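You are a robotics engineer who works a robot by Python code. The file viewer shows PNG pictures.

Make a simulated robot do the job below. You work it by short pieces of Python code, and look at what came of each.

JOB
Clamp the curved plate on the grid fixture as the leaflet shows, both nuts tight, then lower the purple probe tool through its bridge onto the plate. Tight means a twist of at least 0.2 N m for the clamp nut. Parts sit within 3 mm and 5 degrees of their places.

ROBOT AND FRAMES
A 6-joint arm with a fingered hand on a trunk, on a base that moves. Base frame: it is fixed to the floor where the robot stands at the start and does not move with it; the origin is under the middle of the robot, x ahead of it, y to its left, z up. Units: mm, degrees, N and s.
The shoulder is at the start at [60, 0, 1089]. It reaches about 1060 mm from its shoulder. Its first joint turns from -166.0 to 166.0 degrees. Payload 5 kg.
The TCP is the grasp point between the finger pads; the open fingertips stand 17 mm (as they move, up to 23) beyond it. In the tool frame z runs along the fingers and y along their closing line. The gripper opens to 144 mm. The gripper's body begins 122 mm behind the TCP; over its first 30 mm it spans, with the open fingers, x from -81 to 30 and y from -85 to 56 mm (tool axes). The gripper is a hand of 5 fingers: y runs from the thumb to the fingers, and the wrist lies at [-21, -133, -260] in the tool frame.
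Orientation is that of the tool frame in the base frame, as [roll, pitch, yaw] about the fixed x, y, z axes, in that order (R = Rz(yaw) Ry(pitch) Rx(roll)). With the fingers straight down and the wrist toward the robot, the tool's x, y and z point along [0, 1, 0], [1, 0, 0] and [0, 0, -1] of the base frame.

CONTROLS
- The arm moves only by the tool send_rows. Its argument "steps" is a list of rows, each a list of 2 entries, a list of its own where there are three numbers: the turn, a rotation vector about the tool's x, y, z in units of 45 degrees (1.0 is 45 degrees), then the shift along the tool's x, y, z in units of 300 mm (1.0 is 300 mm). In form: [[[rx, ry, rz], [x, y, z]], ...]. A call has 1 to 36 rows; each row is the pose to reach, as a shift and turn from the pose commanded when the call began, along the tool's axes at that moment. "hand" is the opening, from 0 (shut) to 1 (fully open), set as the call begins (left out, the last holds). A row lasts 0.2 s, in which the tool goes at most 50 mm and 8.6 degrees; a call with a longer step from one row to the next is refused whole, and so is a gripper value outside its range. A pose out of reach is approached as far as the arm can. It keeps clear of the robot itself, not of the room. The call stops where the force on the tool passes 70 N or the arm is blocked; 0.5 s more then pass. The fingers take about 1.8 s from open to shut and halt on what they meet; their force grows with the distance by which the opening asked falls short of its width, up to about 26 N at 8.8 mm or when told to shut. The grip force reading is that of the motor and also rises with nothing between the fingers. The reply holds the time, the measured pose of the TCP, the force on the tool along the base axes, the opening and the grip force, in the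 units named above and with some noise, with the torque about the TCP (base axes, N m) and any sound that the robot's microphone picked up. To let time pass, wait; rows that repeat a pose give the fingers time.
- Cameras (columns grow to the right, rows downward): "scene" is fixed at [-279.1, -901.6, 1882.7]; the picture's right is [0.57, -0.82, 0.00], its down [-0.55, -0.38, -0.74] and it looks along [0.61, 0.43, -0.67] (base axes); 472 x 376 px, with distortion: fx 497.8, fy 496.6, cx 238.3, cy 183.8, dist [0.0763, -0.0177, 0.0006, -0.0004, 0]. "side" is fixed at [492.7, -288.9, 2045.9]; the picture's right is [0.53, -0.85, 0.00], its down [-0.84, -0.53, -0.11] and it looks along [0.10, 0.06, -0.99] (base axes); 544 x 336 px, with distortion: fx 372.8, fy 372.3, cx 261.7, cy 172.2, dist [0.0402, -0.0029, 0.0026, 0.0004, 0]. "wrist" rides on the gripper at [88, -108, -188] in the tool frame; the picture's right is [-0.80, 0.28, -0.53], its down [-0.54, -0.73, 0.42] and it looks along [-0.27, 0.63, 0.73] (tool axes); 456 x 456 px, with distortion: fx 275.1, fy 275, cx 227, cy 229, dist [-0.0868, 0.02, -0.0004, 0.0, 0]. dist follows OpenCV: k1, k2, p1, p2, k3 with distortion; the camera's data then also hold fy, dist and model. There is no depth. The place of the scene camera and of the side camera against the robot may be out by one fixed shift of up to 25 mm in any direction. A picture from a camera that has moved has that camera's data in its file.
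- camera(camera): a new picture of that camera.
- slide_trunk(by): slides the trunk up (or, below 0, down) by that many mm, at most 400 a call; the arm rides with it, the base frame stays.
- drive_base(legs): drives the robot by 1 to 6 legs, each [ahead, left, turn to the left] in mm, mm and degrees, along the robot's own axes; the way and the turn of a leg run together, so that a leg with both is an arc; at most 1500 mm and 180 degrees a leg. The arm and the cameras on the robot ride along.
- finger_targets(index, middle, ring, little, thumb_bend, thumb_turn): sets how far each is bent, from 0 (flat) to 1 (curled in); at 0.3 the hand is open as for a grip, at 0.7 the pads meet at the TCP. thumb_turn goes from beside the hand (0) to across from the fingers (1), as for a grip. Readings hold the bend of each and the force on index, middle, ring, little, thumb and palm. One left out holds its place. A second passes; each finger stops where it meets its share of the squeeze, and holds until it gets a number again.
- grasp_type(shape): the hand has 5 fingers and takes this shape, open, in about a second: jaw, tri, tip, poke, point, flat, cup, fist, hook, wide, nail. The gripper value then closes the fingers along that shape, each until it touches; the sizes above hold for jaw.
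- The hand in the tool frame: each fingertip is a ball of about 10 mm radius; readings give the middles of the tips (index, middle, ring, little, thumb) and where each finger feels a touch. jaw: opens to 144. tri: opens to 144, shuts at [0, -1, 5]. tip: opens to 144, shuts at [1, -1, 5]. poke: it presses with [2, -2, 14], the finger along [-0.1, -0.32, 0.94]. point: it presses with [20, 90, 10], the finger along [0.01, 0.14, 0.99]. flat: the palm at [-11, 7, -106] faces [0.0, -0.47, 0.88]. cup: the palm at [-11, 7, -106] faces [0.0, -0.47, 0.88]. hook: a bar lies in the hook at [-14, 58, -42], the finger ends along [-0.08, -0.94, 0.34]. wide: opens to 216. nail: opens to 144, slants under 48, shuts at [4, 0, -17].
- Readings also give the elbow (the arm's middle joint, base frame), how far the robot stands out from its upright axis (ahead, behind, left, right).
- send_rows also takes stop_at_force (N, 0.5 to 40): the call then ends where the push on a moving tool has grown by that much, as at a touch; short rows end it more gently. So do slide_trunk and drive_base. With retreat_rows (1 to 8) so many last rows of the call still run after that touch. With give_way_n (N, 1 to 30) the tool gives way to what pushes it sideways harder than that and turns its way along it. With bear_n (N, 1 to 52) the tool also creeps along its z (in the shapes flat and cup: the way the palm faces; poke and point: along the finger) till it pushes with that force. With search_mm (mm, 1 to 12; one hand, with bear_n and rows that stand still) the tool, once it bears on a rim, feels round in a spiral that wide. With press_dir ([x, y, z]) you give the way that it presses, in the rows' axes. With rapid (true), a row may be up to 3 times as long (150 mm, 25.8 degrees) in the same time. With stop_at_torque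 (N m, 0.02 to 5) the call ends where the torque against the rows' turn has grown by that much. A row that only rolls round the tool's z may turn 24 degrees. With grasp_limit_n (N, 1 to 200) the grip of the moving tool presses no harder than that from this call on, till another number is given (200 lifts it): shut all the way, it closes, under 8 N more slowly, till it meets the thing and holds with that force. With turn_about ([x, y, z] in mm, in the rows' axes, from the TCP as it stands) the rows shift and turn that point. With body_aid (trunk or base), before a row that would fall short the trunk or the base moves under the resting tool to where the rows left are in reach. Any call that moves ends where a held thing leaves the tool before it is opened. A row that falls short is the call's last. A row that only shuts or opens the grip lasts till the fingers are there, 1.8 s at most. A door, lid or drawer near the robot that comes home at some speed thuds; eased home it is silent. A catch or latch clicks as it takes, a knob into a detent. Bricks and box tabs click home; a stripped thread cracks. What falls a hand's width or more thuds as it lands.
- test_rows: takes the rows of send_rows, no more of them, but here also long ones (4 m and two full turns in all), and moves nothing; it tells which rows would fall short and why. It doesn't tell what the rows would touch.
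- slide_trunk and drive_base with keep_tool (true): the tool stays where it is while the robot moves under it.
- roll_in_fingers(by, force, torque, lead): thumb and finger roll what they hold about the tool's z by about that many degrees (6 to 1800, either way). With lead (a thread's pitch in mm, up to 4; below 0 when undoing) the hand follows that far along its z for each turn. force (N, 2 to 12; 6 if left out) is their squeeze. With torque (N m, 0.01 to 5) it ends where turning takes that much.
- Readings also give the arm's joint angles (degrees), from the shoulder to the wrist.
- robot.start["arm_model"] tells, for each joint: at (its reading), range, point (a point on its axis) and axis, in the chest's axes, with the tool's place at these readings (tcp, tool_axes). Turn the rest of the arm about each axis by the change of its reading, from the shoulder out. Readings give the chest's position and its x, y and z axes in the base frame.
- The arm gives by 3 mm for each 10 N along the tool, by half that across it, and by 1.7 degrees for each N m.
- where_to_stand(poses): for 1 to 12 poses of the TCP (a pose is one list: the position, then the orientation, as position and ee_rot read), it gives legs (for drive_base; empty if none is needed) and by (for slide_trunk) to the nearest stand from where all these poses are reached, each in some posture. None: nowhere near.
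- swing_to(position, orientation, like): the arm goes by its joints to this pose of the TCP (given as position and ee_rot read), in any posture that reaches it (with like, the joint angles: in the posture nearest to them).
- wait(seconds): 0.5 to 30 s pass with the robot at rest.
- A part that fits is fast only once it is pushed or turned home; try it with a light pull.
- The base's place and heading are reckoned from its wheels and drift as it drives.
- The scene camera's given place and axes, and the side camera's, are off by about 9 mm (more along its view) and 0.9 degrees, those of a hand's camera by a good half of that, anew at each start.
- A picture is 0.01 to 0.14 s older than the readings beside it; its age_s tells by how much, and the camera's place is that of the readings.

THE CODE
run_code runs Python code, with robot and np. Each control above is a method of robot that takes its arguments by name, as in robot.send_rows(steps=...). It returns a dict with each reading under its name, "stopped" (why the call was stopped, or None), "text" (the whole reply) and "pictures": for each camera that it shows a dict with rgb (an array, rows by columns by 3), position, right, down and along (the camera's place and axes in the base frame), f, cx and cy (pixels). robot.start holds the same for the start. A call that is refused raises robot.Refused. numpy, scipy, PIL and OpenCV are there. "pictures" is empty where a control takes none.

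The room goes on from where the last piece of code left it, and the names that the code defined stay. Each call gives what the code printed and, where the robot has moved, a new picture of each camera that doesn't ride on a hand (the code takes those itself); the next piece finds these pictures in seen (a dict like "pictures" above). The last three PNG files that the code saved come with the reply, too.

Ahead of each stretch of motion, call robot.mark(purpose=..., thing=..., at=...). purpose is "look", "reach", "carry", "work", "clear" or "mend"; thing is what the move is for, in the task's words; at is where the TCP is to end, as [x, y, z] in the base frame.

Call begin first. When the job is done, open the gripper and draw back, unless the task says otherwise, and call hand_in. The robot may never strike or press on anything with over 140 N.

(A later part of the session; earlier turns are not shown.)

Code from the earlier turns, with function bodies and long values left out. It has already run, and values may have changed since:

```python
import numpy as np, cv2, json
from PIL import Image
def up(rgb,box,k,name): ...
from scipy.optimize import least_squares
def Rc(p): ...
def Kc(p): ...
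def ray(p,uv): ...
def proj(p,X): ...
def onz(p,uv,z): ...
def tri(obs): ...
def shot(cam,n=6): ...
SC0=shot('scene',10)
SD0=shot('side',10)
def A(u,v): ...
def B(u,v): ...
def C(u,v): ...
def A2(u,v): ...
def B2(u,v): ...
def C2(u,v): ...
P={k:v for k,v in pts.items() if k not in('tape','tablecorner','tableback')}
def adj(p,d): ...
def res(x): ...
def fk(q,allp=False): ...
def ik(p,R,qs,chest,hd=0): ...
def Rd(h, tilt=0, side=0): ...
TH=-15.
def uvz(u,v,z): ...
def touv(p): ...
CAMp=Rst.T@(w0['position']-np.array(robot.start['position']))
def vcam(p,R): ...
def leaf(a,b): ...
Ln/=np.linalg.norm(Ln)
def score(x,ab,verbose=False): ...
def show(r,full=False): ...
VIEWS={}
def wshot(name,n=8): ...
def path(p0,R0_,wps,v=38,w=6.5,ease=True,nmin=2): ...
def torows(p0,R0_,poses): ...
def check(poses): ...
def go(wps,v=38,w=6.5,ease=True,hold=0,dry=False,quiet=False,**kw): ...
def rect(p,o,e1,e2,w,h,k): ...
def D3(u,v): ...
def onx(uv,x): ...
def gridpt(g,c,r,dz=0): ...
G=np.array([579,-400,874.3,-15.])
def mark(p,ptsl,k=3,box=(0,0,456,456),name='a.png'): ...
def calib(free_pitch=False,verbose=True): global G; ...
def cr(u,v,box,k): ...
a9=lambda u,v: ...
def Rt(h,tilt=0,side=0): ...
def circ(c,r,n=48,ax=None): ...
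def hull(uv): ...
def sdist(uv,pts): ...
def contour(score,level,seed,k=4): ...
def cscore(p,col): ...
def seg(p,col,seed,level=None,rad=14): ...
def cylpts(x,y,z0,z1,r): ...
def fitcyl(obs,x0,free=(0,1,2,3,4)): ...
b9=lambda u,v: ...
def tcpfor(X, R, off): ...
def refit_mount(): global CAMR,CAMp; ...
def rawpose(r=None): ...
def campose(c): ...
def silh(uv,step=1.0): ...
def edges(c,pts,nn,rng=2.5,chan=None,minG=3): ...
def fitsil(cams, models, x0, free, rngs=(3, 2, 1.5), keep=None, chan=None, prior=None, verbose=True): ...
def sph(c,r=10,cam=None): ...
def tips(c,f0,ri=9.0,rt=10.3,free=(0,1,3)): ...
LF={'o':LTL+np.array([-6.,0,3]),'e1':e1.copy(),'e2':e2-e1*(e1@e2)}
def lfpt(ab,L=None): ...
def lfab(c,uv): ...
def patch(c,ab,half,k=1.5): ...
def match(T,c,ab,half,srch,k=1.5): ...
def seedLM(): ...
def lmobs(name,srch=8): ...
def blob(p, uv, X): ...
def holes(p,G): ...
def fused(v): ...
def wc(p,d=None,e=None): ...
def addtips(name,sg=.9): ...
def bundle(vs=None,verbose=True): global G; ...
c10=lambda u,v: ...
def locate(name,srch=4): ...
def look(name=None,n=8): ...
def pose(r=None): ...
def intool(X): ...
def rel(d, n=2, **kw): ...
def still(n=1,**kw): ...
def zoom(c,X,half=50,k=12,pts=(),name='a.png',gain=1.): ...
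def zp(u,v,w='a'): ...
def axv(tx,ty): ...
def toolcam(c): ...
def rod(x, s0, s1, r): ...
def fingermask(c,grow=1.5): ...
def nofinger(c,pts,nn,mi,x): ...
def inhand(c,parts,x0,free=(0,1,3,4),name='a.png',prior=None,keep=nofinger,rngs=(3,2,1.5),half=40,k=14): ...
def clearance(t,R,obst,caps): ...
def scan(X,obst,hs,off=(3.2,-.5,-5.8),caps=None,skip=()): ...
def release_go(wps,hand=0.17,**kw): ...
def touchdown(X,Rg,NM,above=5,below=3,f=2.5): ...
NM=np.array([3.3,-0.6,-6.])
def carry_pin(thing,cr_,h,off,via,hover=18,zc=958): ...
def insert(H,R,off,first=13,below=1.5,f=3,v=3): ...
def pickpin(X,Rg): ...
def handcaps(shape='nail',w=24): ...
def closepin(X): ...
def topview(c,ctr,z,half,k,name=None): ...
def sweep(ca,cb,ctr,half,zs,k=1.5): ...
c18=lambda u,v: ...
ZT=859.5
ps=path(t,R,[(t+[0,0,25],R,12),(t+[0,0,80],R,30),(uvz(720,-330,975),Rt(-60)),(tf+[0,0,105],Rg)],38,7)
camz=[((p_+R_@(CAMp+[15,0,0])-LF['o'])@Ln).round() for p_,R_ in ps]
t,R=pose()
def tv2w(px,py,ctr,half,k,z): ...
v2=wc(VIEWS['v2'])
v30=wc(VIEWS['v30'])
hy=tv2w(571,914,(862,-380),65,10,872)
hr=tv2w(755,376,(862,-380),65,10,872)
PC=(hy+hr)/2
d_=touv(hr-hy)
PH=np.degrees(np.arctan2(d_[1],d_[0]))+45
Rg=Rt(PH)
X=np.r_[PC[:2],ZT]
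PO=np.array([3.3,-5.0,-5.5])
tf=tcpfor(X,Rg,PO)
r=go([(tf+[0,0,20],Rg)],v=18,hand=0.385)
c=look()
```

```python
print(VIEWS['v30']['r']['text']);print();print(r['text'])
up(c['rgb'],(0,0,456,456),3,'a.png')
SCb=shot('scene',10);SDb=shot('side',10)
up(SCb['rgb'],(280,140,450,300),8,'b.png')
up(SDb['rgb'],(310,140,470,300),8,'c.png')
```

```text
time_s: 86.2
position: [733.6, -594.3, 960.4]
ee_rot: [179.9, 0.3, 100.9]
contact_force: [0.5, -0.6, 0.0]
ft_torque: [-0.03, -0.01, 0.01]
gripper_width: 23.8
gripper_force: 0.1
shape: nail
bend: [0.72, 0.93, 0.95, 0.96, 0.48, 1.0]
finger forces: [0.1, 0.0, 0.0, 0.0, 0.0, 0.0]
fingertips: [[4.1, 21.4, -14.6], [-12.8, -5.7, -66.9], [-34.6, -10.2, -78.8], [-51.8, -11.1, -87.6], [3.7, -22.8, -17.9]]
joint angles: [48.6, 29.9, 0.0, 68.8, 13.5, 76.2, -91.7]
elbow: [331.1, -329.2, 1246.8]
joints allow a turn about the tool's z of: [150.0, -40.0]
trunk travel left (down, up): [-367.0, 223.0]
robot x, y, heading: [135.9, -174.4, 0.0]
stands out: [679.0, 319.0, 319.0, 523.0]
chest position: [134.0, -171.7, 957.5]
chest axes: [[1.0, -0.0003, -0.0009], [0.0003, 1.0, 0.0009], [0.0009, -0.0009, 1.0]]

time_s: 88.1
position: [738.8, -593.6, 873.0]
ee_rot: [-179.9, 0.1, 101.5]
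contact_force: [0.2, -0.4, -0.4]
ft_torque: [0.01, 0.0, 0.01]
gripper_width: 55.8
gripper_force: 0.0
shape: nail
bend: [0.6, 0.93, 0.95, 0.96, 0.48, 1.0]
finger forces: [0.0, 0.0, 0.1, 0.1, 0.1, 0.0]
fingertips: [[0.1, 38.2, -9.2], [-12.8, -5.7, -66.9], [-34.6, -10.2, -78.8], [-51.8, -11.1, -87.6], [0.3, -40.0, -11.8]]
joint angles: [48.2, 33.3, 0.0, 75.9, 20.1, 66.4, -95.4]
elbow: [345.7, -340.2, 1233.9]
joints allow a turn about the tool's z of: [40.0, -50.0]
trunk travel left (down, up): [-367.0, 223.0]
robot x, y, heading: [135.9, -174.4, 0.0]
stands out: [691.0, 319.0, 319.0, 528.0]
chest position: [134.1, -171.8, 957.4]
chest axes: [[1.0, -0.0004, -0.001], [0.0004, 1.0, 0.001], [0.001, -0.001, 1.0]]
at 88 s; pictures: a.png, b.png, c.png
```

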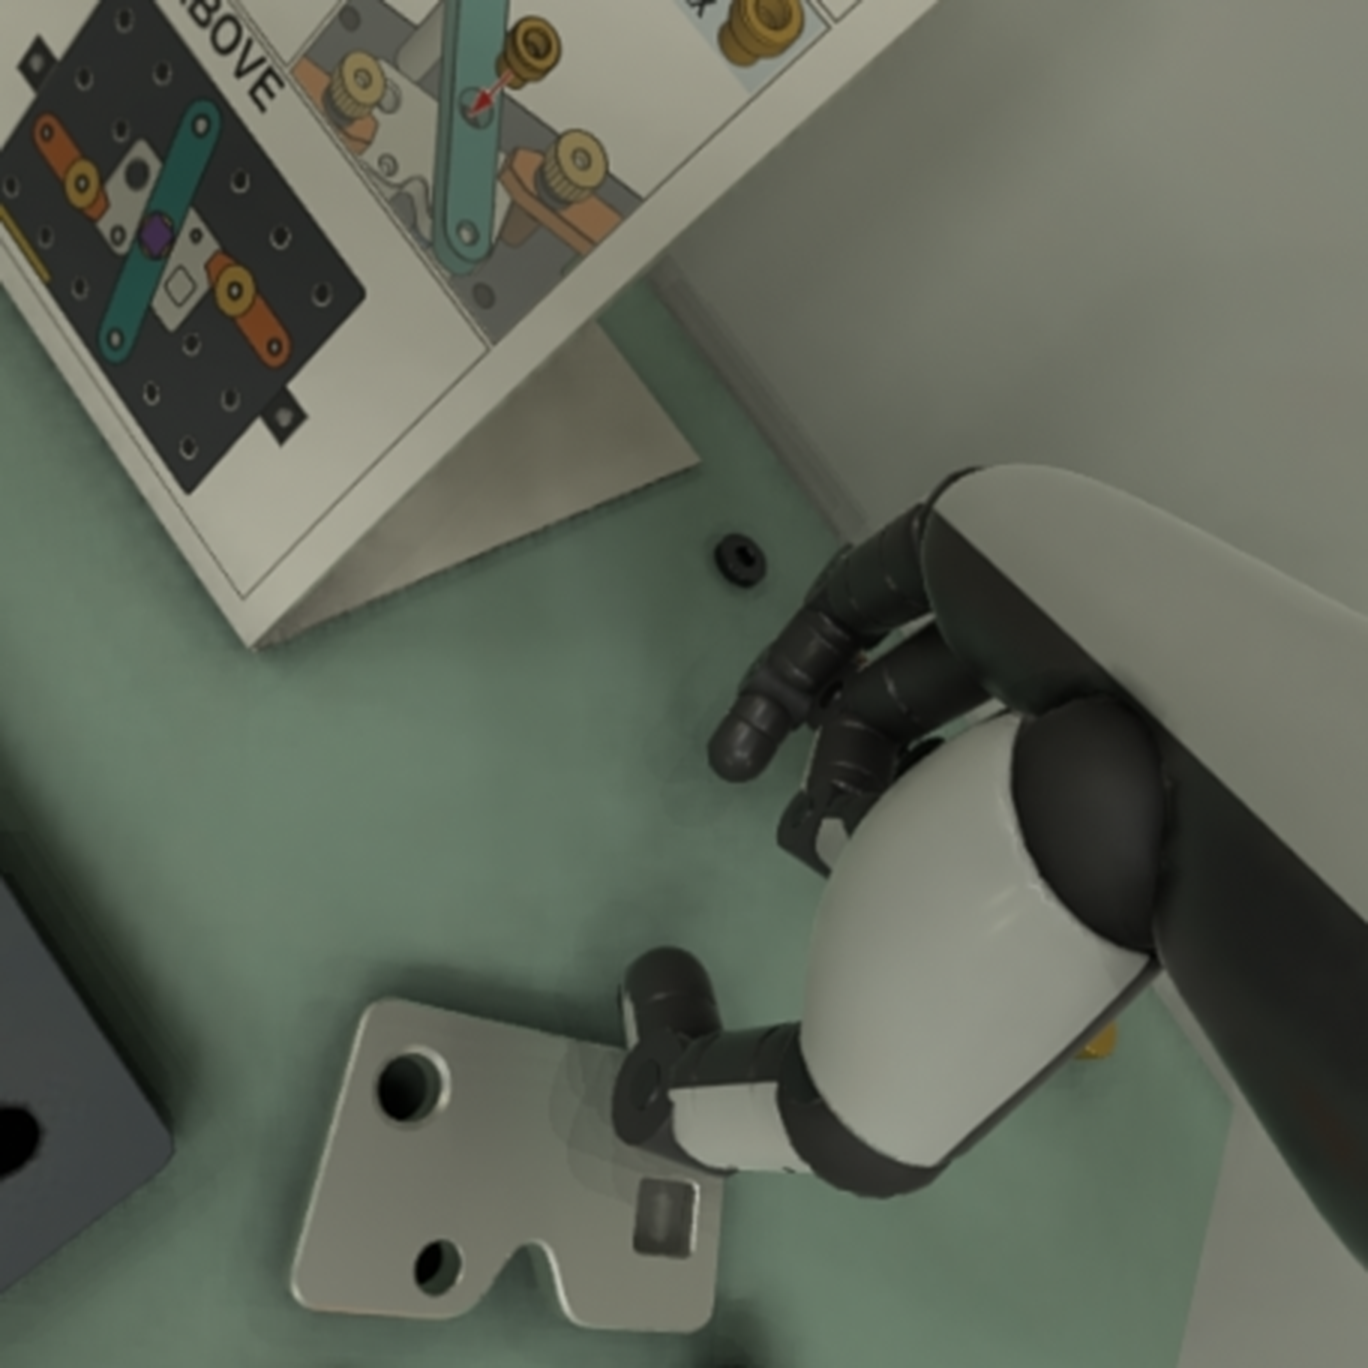

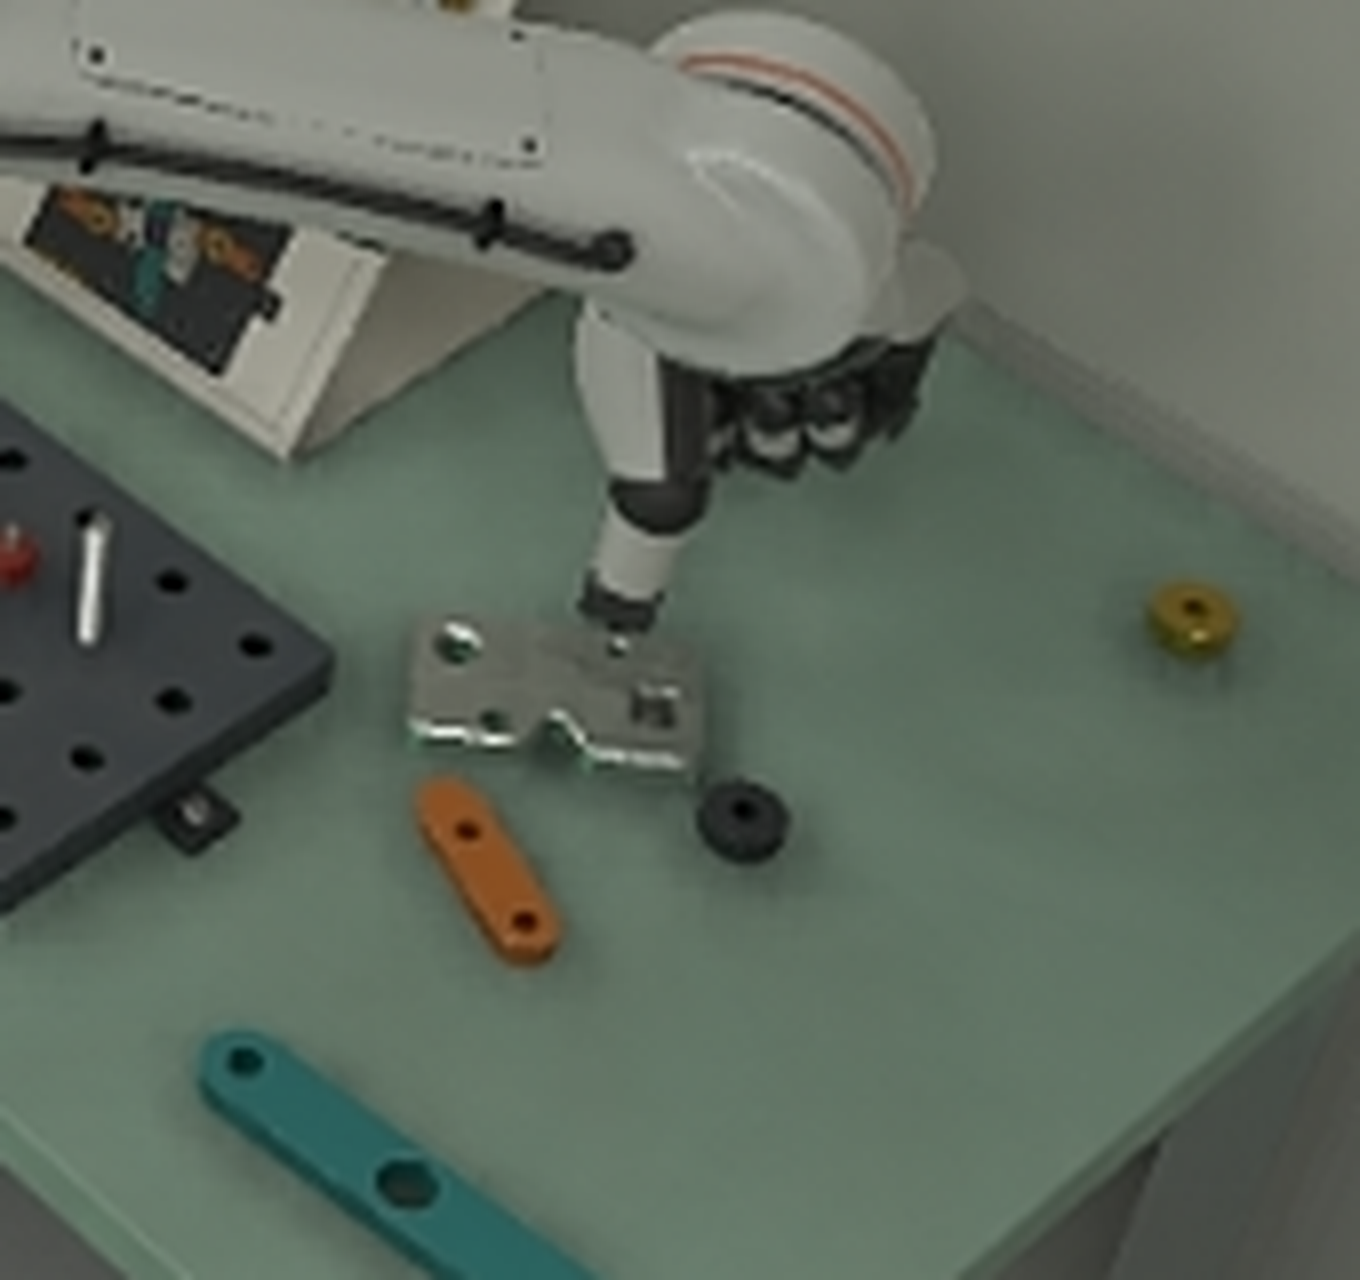

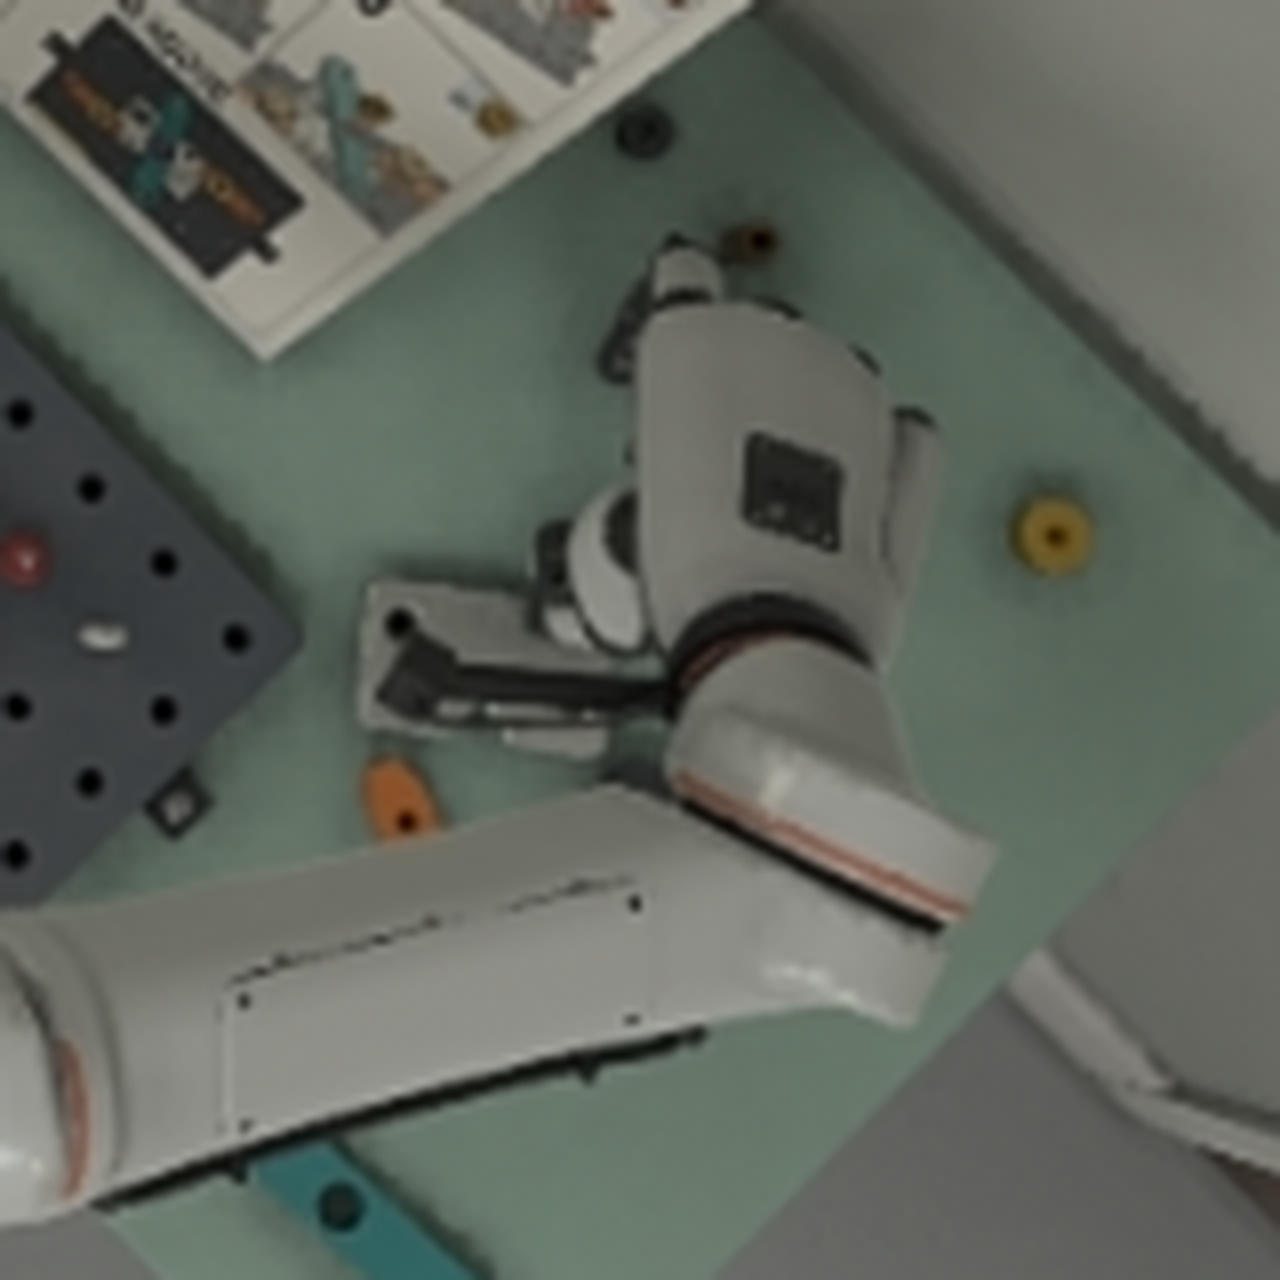

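```python
v31=c
topview(c,(780,-405),871.5,65,10,'a.png')
# refit the fixed cameras to the hand-camera map
def refit_fixed(p,pairs):
    X=np.array([a for a,b in pairs]);uv=np.array([b for a,b in pairs])
    s=least_squares(lambda d:np.r_[((proj(adj(p,d),X)-uv)/.3).ravel(),d[:3]/15,d[3:]/.8],np.zeros(6),loss='soft_l1');print(s.x.round(2),np.abs(s.fun[:-6]).max().round(2)*.3);return s.x
known={'holeFL':gridpt(G,0,0),'holeFR':gridpt(G,5,0),'holeBL':gridpt(G,0,3),'holeBR':gridpt(G,5,3),'blue1':np.array([638.15,-57.65,886.9]),'rackgold':np.array([595.4,-220.05,882.5]),'clamp1_h1':uvz(717.2,-435.5,869.5),'blk2':uvz(788.1,-490.3,874),'br1':uvz(591.9,-456,871.5),'wash1':uvz(983.1,-309.8,863)}
v5=wc(VIEWS['v5']);v4=wc(VIEWS['v4'])
X,e=tri([(v4,D3(236,760)),(v5,D3(255,651))]);print('nut1',touv(X).round(1),e);known['nut1']=onz(v5,D3(255,651),873.5);print(touv(known['nut1']))
dSC=refit_fixed(SC0,[(X,P[n][0]) for n,X in known.items()]);dSD=refit_fixed(SD0,[(X,P[n][1]) for n,X in known.items()])
SCa,SDa=adj(SC0,dSC),adj(SD0,dSD)
for n,z in(('clamp1_h2',869.5),('clamp2_h1',869.5),('clamp2_h2',869.5),('sp1',882),('sp2',882),('nutgold',873.5),('wash2',863),('blk1',873.5),('br2',871.5),('bridge_c',871.5),('leaf2BR',860)):
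    print(n,[touv(onz(c_,u,z)).round(1) for c_,u in zip((SCa,SDa),P[n]) if u is not None])
topview(adj(SCb,dSC),(760,-430),870,110,5,'b.png');
```

```text
nut1 [738.9 170.4 875.6] [array([0.1, 0. ]), array([-0.1, -0. ])]
[739.6883262  169.51942641 873.5       ]
[  1.91   4.71 -15.35   0.06   0.31   0.24] 0.735
[-8.43  7.16 -3.64 -0.97 -0.37 -0.61] 0.699
clamp1_h2 [array([ 702.2, -473.4,  869.5]), array([ 702.6, -473. ,  869.5])]
clamp2_h1 [array([573.8, 323.1, 869.5]), array([572.4, 324.7, 869.5])]
clamp2_h2 [array([560.5, 284.7, 869.5]), array([561.7, 286.1, 869.5])]
sp1 [array([574.8,  75.9, 882. ]), array([574.1,  76.9, 882. ])]
sp2 [array([ 974.5, -368.9,  882. ]), array([ 975.9, -368.9,  882. ])]
nutgold [array([ 981.1, -527.8,  873.5]), array([ 978.6, -529.3,  873.5])]
wash2 [array([998.2, 238.7, 863. ])]
blk1 [array([566.5,  14.8, 873.5]), array([566. ,  14.5, 873.5])]
br2 [array([ 600.7, -583.2,  871.5]), array([ 601.8, -581.7,  871.5])]
bridge_c [array([ 596.6, -518.7,  871.5]), array([ 596.5, -518.9,  871.5])]
leaf2BR [array([848.2, 324.8, 860. ]), array([847.3, 326. , 860. ])]
at 88 s; pictures: a.png, b.png
```

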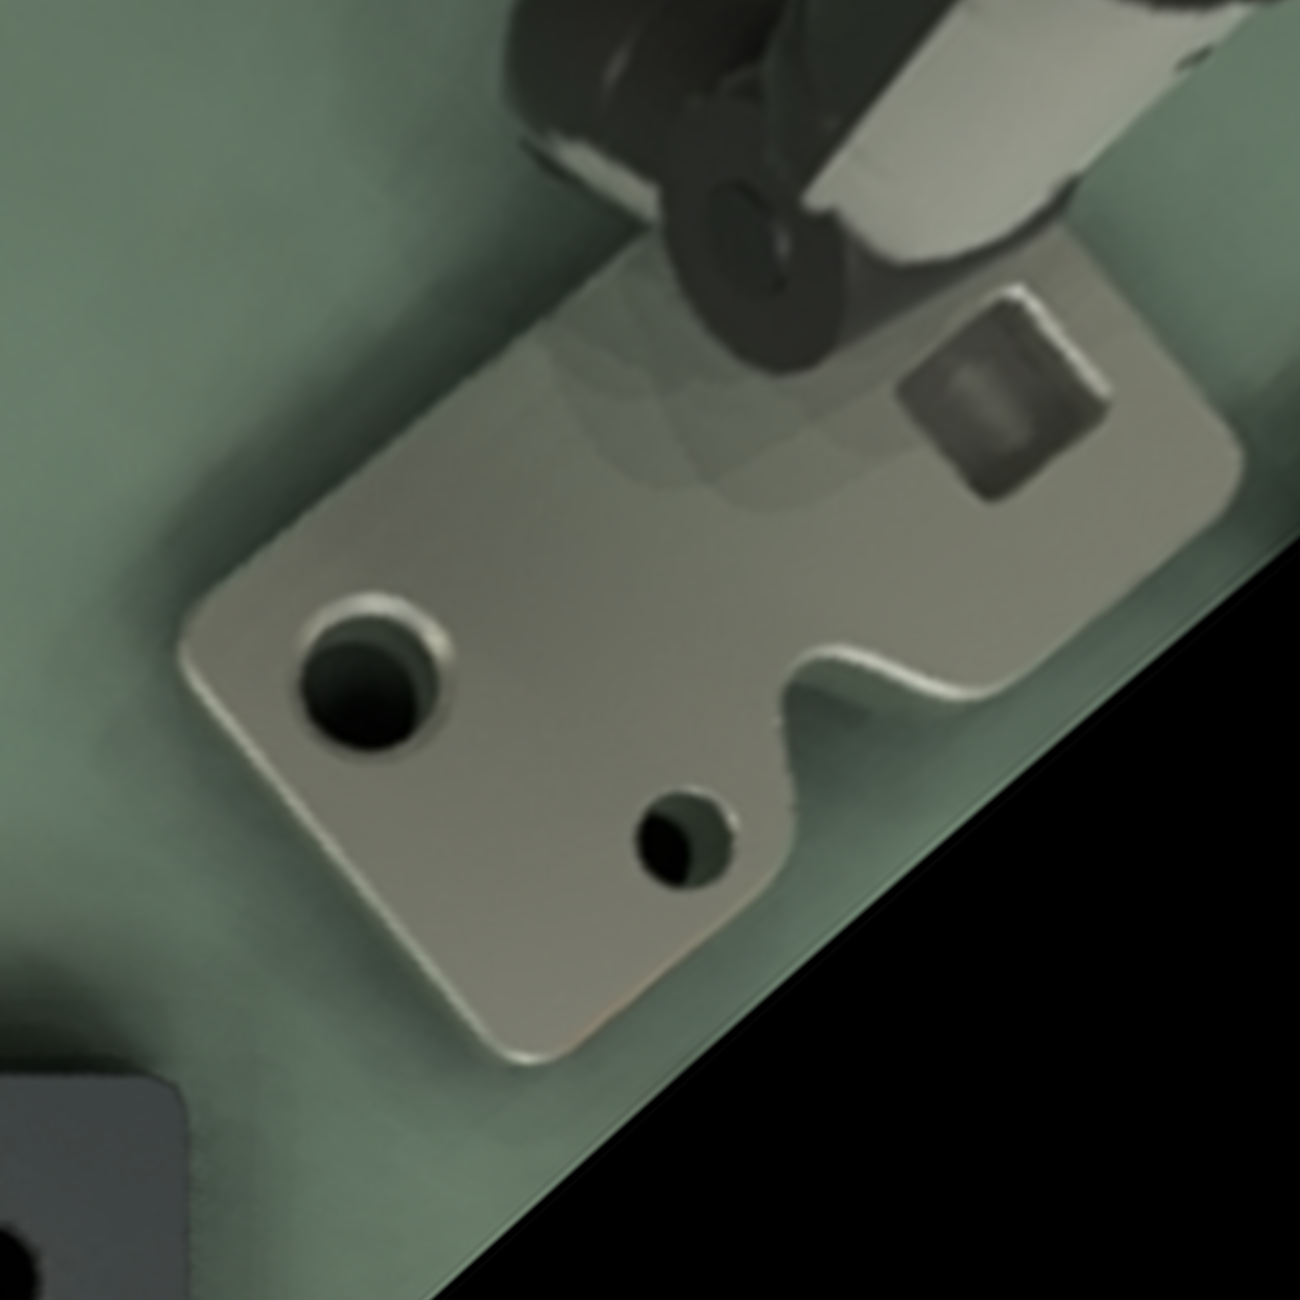

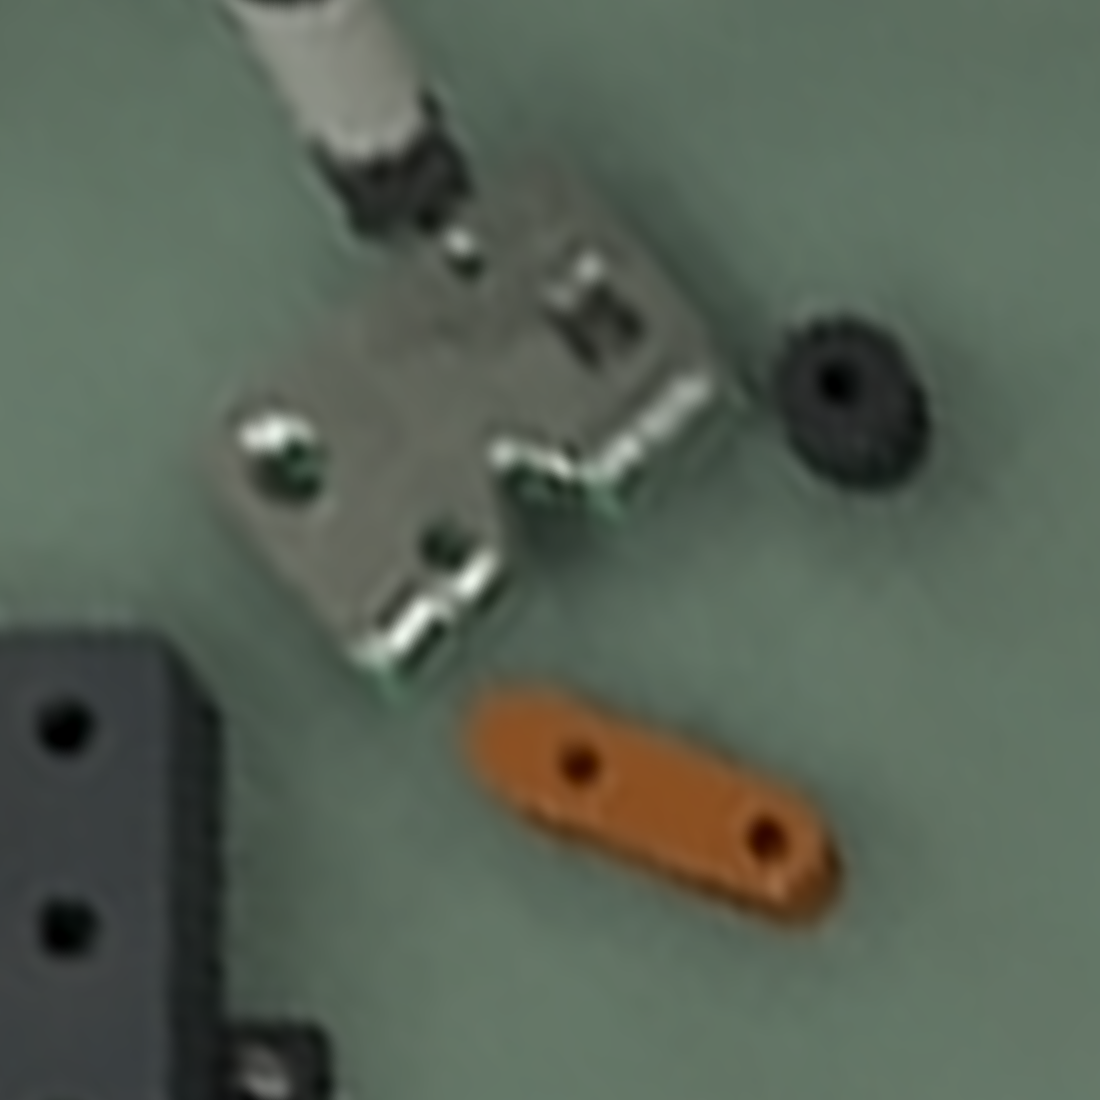

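```python
def rrect(a,b,r_,n=6):
    o=[]
    for sx,sy,a0 in((1,1,0),(-1,1,90),(-1,-1,180),(1,-1,270)):
        an=np.radians(a0+np.linspace(0,90,n));o.append(np.c_[sx*(a-r_)+r_*np.cos(an),sy*(b-r_)+r_*np.sin(an)])
    return np.concatenate(o)
def c2(x,y,r_): return circ((x,y,0),r_,32)[:,:2]
def flat(x,pts,dz=0):
    # x: X,Y,Z,heading(table deg),roll,pitch ; pts in part axes (left, back)
    h=np.radians(TH+x[3]);yy=np.array([np.cos(h),np.sin(h),0]);xx=np.array([-yy[1],yy[0],0])
    z=dz+(pts[:,0]*np.tan(np.radians(x[4]))+pts[:,1]*np.tan(np.radians(x[5])) if len(x)>5 else 0)
    return x[:3]+pts[:,:1]*xx+pts[:,1:]*yy+np.outer(z*np.ones(len(pts)),[0,0,1])
PLATE=[rrect(46.3,28,5.5),c2(34,12,7.7),c2(20,-20,5.0),c2(-20,20,3.6),rrect(8,8,1)+[-32,-6]]
def handmask(c,grow=2):
    f=np.array(c['r']['fingertips']);q=toolcam(c);o=-f[4][1]-25
    caps=[(f[0]+[.5,-.7,0],f[0]+[0,20,-12],9.5),(f[0]+[0,20,-12],(6,62,-58),12),(f[4],f[4]+[1,-26,-9-max(o,0)*.5],10.8),(f[4]+[1,-26,-9-max(o,0)*.5],(6,-61-o*.3,-75),14.5)]
    ms=[np.r_[proj(q,sph(np.array(a,float),r_+grow,q)),proj(q,sph(np.array(b,float),r_+grow,q))] for a,b,r_ in caps]
    ms.append(np.array([(256,275),(270,230),(315,200),(456,200),(456,456),(300,456),(256,340)],float))
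    return ms
def nohand(c,pts,nn,mi,x):
    k=np.ones(len(pts),bool)
    for m in handmask(c): k&=sdist(m,pts)>0
    return k
def fitflat(c,shape,x0,free=(0,1,3),name='a.png',rngs=(3,2,1.2),half=80,k=8,prior=None,gain=1.3):
    cs=c if isinstance(c,list) else [c]
    ms=[(lambda x,p_=p_:flat(x,p_)) for p_ in shape]
    x=fitsil(cs,ms,x0,free,rngs=rngs,keep=nohand,prior=prior);print('  part',touv(x[:3]).round(2),x[3:].round(2))
    if name: zoom(cs[-1],x[:3],half,k,[np.concatenate([np.linspace(a,b,max(2,int(np.linalg.norm(a-b)/2))) for a,b in zip(m(x),np.roll(m(x),-1,0))]) for m in ms],name,gain)
    return x
xp0=fitflat(v30,PLATE,[*uvz(862.5,-381.3,871.5),26.1,0,0],name='b.png',half=50,k=12)
xp=fitflat(v31,PLATE,[*uvz(789.4,-411.4,871.5),39.6,0,0],name='c.png')
t,R=pose();Rg=Rt(xp[3]);X=np.r_[xp[:2],ZT];PO=np.array([0.6,-4.8,-0.5]);tf=tcpfor(X,Rg,PO)
robot.mark(purpose='mend',thing='curved plate',at=list(map(float,tf)))
r=go([(t+[0,0,16]+(tf-t)*[.15,.15,0],None,18),(tf+[0,0,30]-(tf-t)*[.1,.1,0],Rg,25),(tf+[0,0,19],Rg,12)])
c=look();print(r['fingertips'])
xp=fitflat(c,PLATE,xp);print(intool(xp[:3]).round(2))
```

```text
fit n 254 med 0.3
  part [ 862.63 -380.92  871.5 ] [25.91  0.    0.  ]
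  fit n 239 med 0.29
  part [ 788.41 -412.05  871.5 ] [39.39  0.    0.  ]
rows 7 ikerr 0.0 maxdq 10 minJ6 67.0 maxJ4 79.0 qend [  55.   31.    0.   79.   17.   80. -117.]
t 89.8 pos [659.4, -601.9, 876.5] rot [179.9, -0.3, 114.4] F [-0.3, -0.5, 0.6] T [0.02, 0.02, -0.05] w 55.8 gf 0.0 stop None
    finger forces: [0.1, 0.0, 0.1, 0.1, 0.0, 0.0]
    joints allow a turn about the tool's z of: [60.0, -50.0]
v32 lm 18 holes 7 e [-0.29  0.49  1.6  -0.08 -0.16  0.01] med 0.29 tcp [ 659.7 -600.7  877.6] [ 1.7974e+02 -1.5000e-01  1.1444e+02]
[[0.1, 38.2, -9.2], [-12.8, -5.7, -66.9], [-34.6, -10.2, -78.8], [-51.8, -11.1, -87.6], [0.3, -40.0, -11.8]]
  fit n 102 med 0.36
  part [ 788.38 -414.33  871.5 ] [38.91  0.    0.  ]
[-1.02 -6.47  6.1 ]
at 90 s; pictures: scene, side, b.png, c.png, a.png
```

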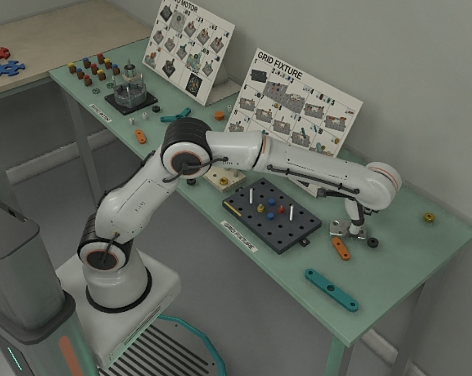

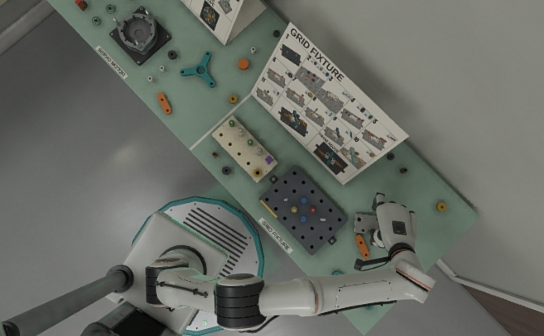

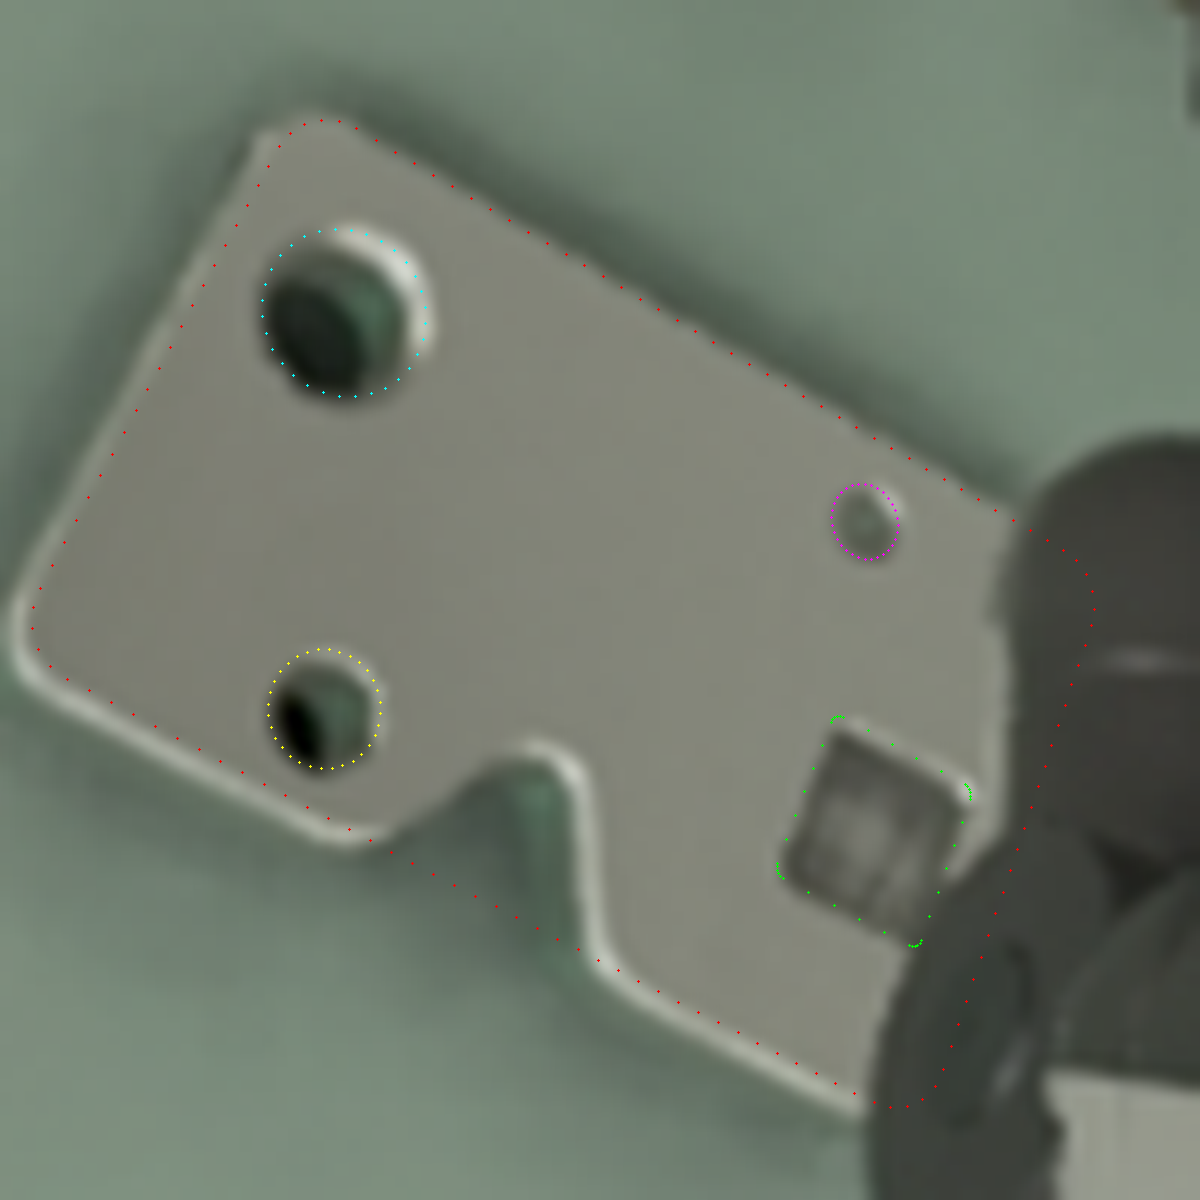

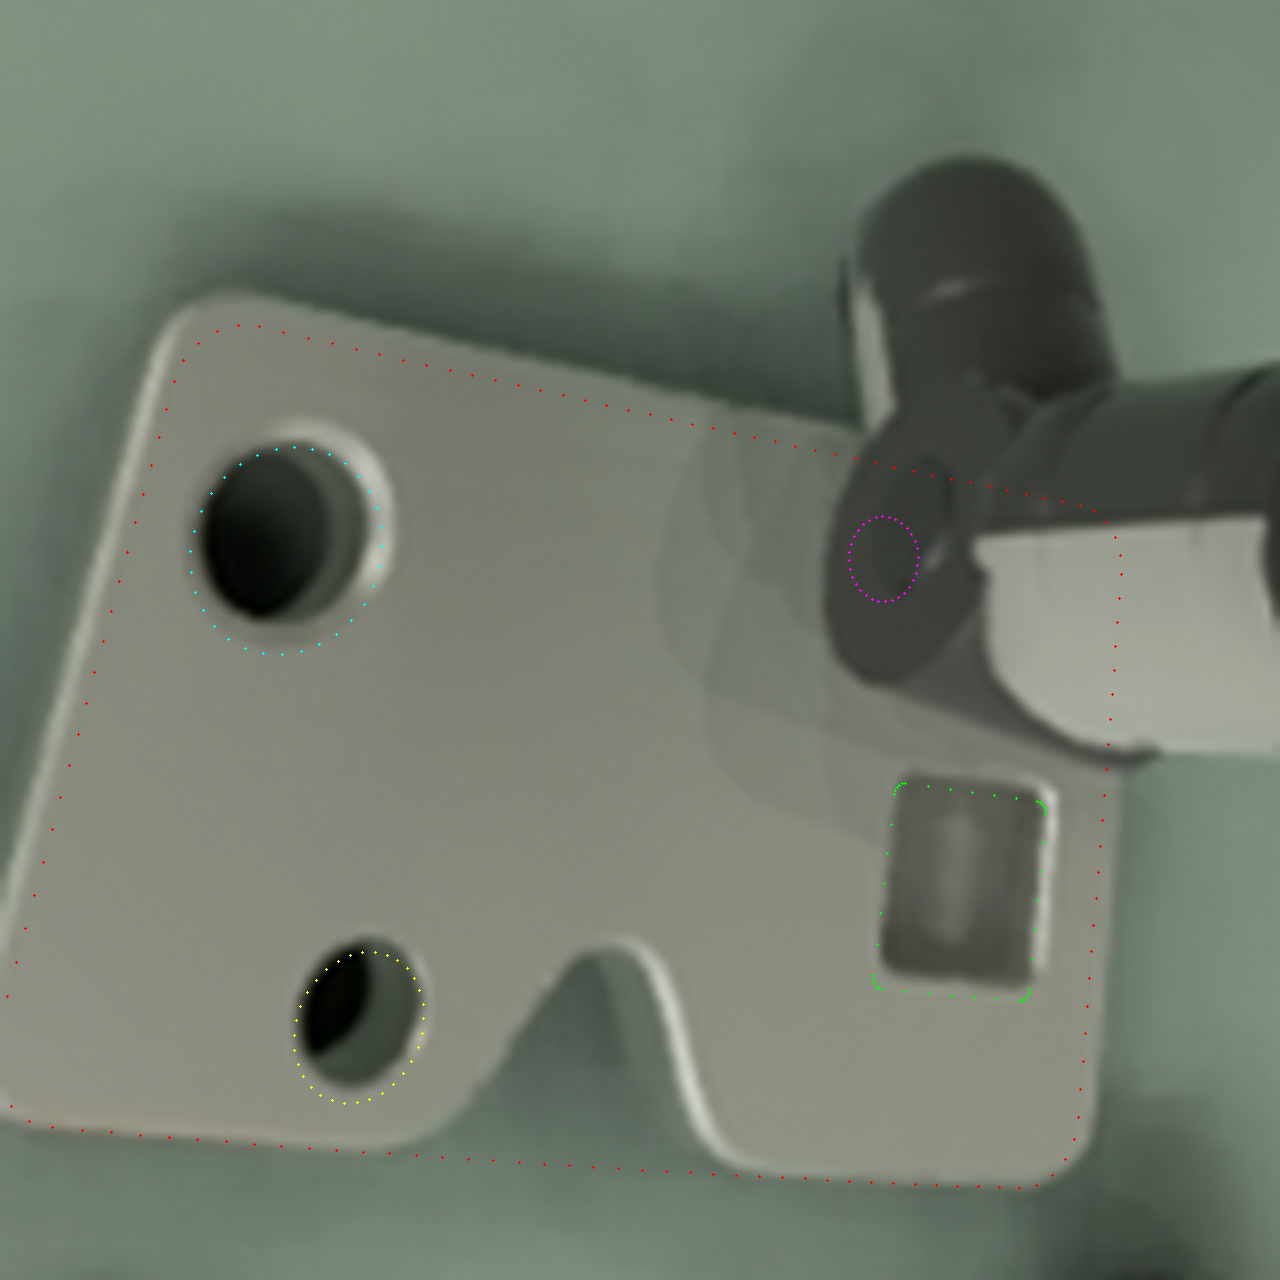

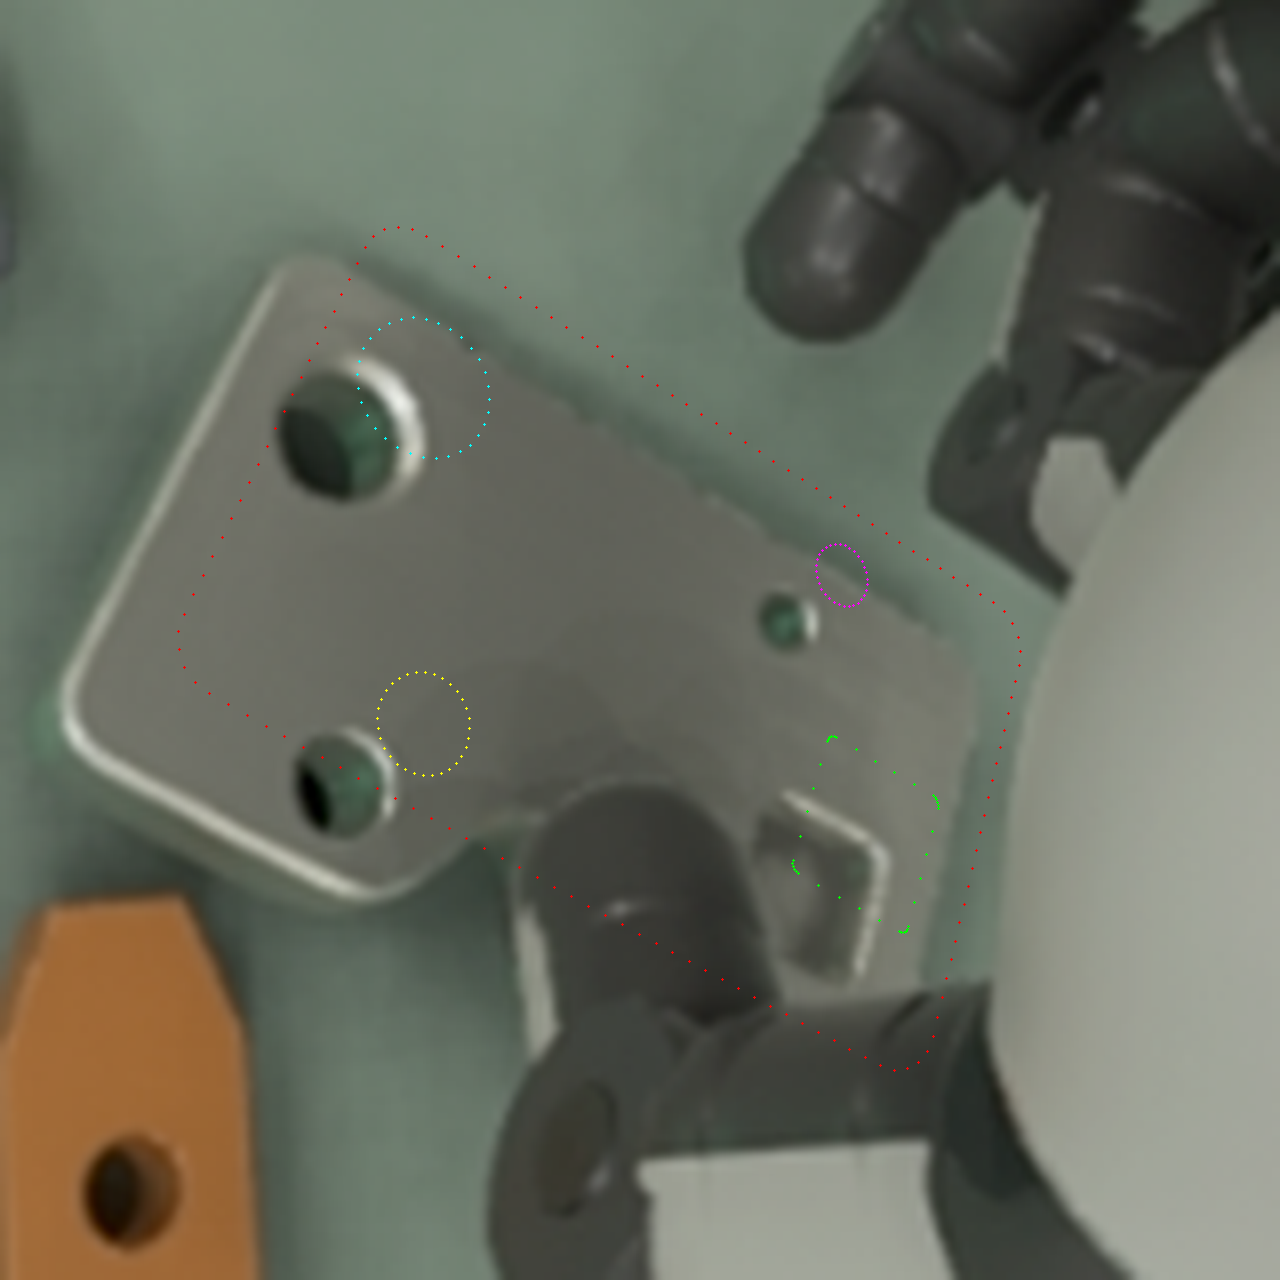

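```python
v32=c
SCc=shot('scene',10)
a=topview(adj(SCb,dSC),(760,-430),870,90,4);b=topview(adj(SCc,dSC),(760,-430),870,90,4)
Image.fromarray(np.concatenate([a,b],1)).save('b.png')
p2=shot('wrist',8);print('change since last picture',np.abs(p2['rgb'].astype(int)-v32['rgb']).max(),np.abs(p2['rgb'].astype(int)-v32['rgb']).mean())
topview(c,(780,-405),871.5,65,10,'a.png');
up(c['rgb'],(0,0,456,456),3,'c.png')
```

```text
change since last picture 8 3.1473995203652407
at 90 s; pictures: b.png, a.png, c.png
```

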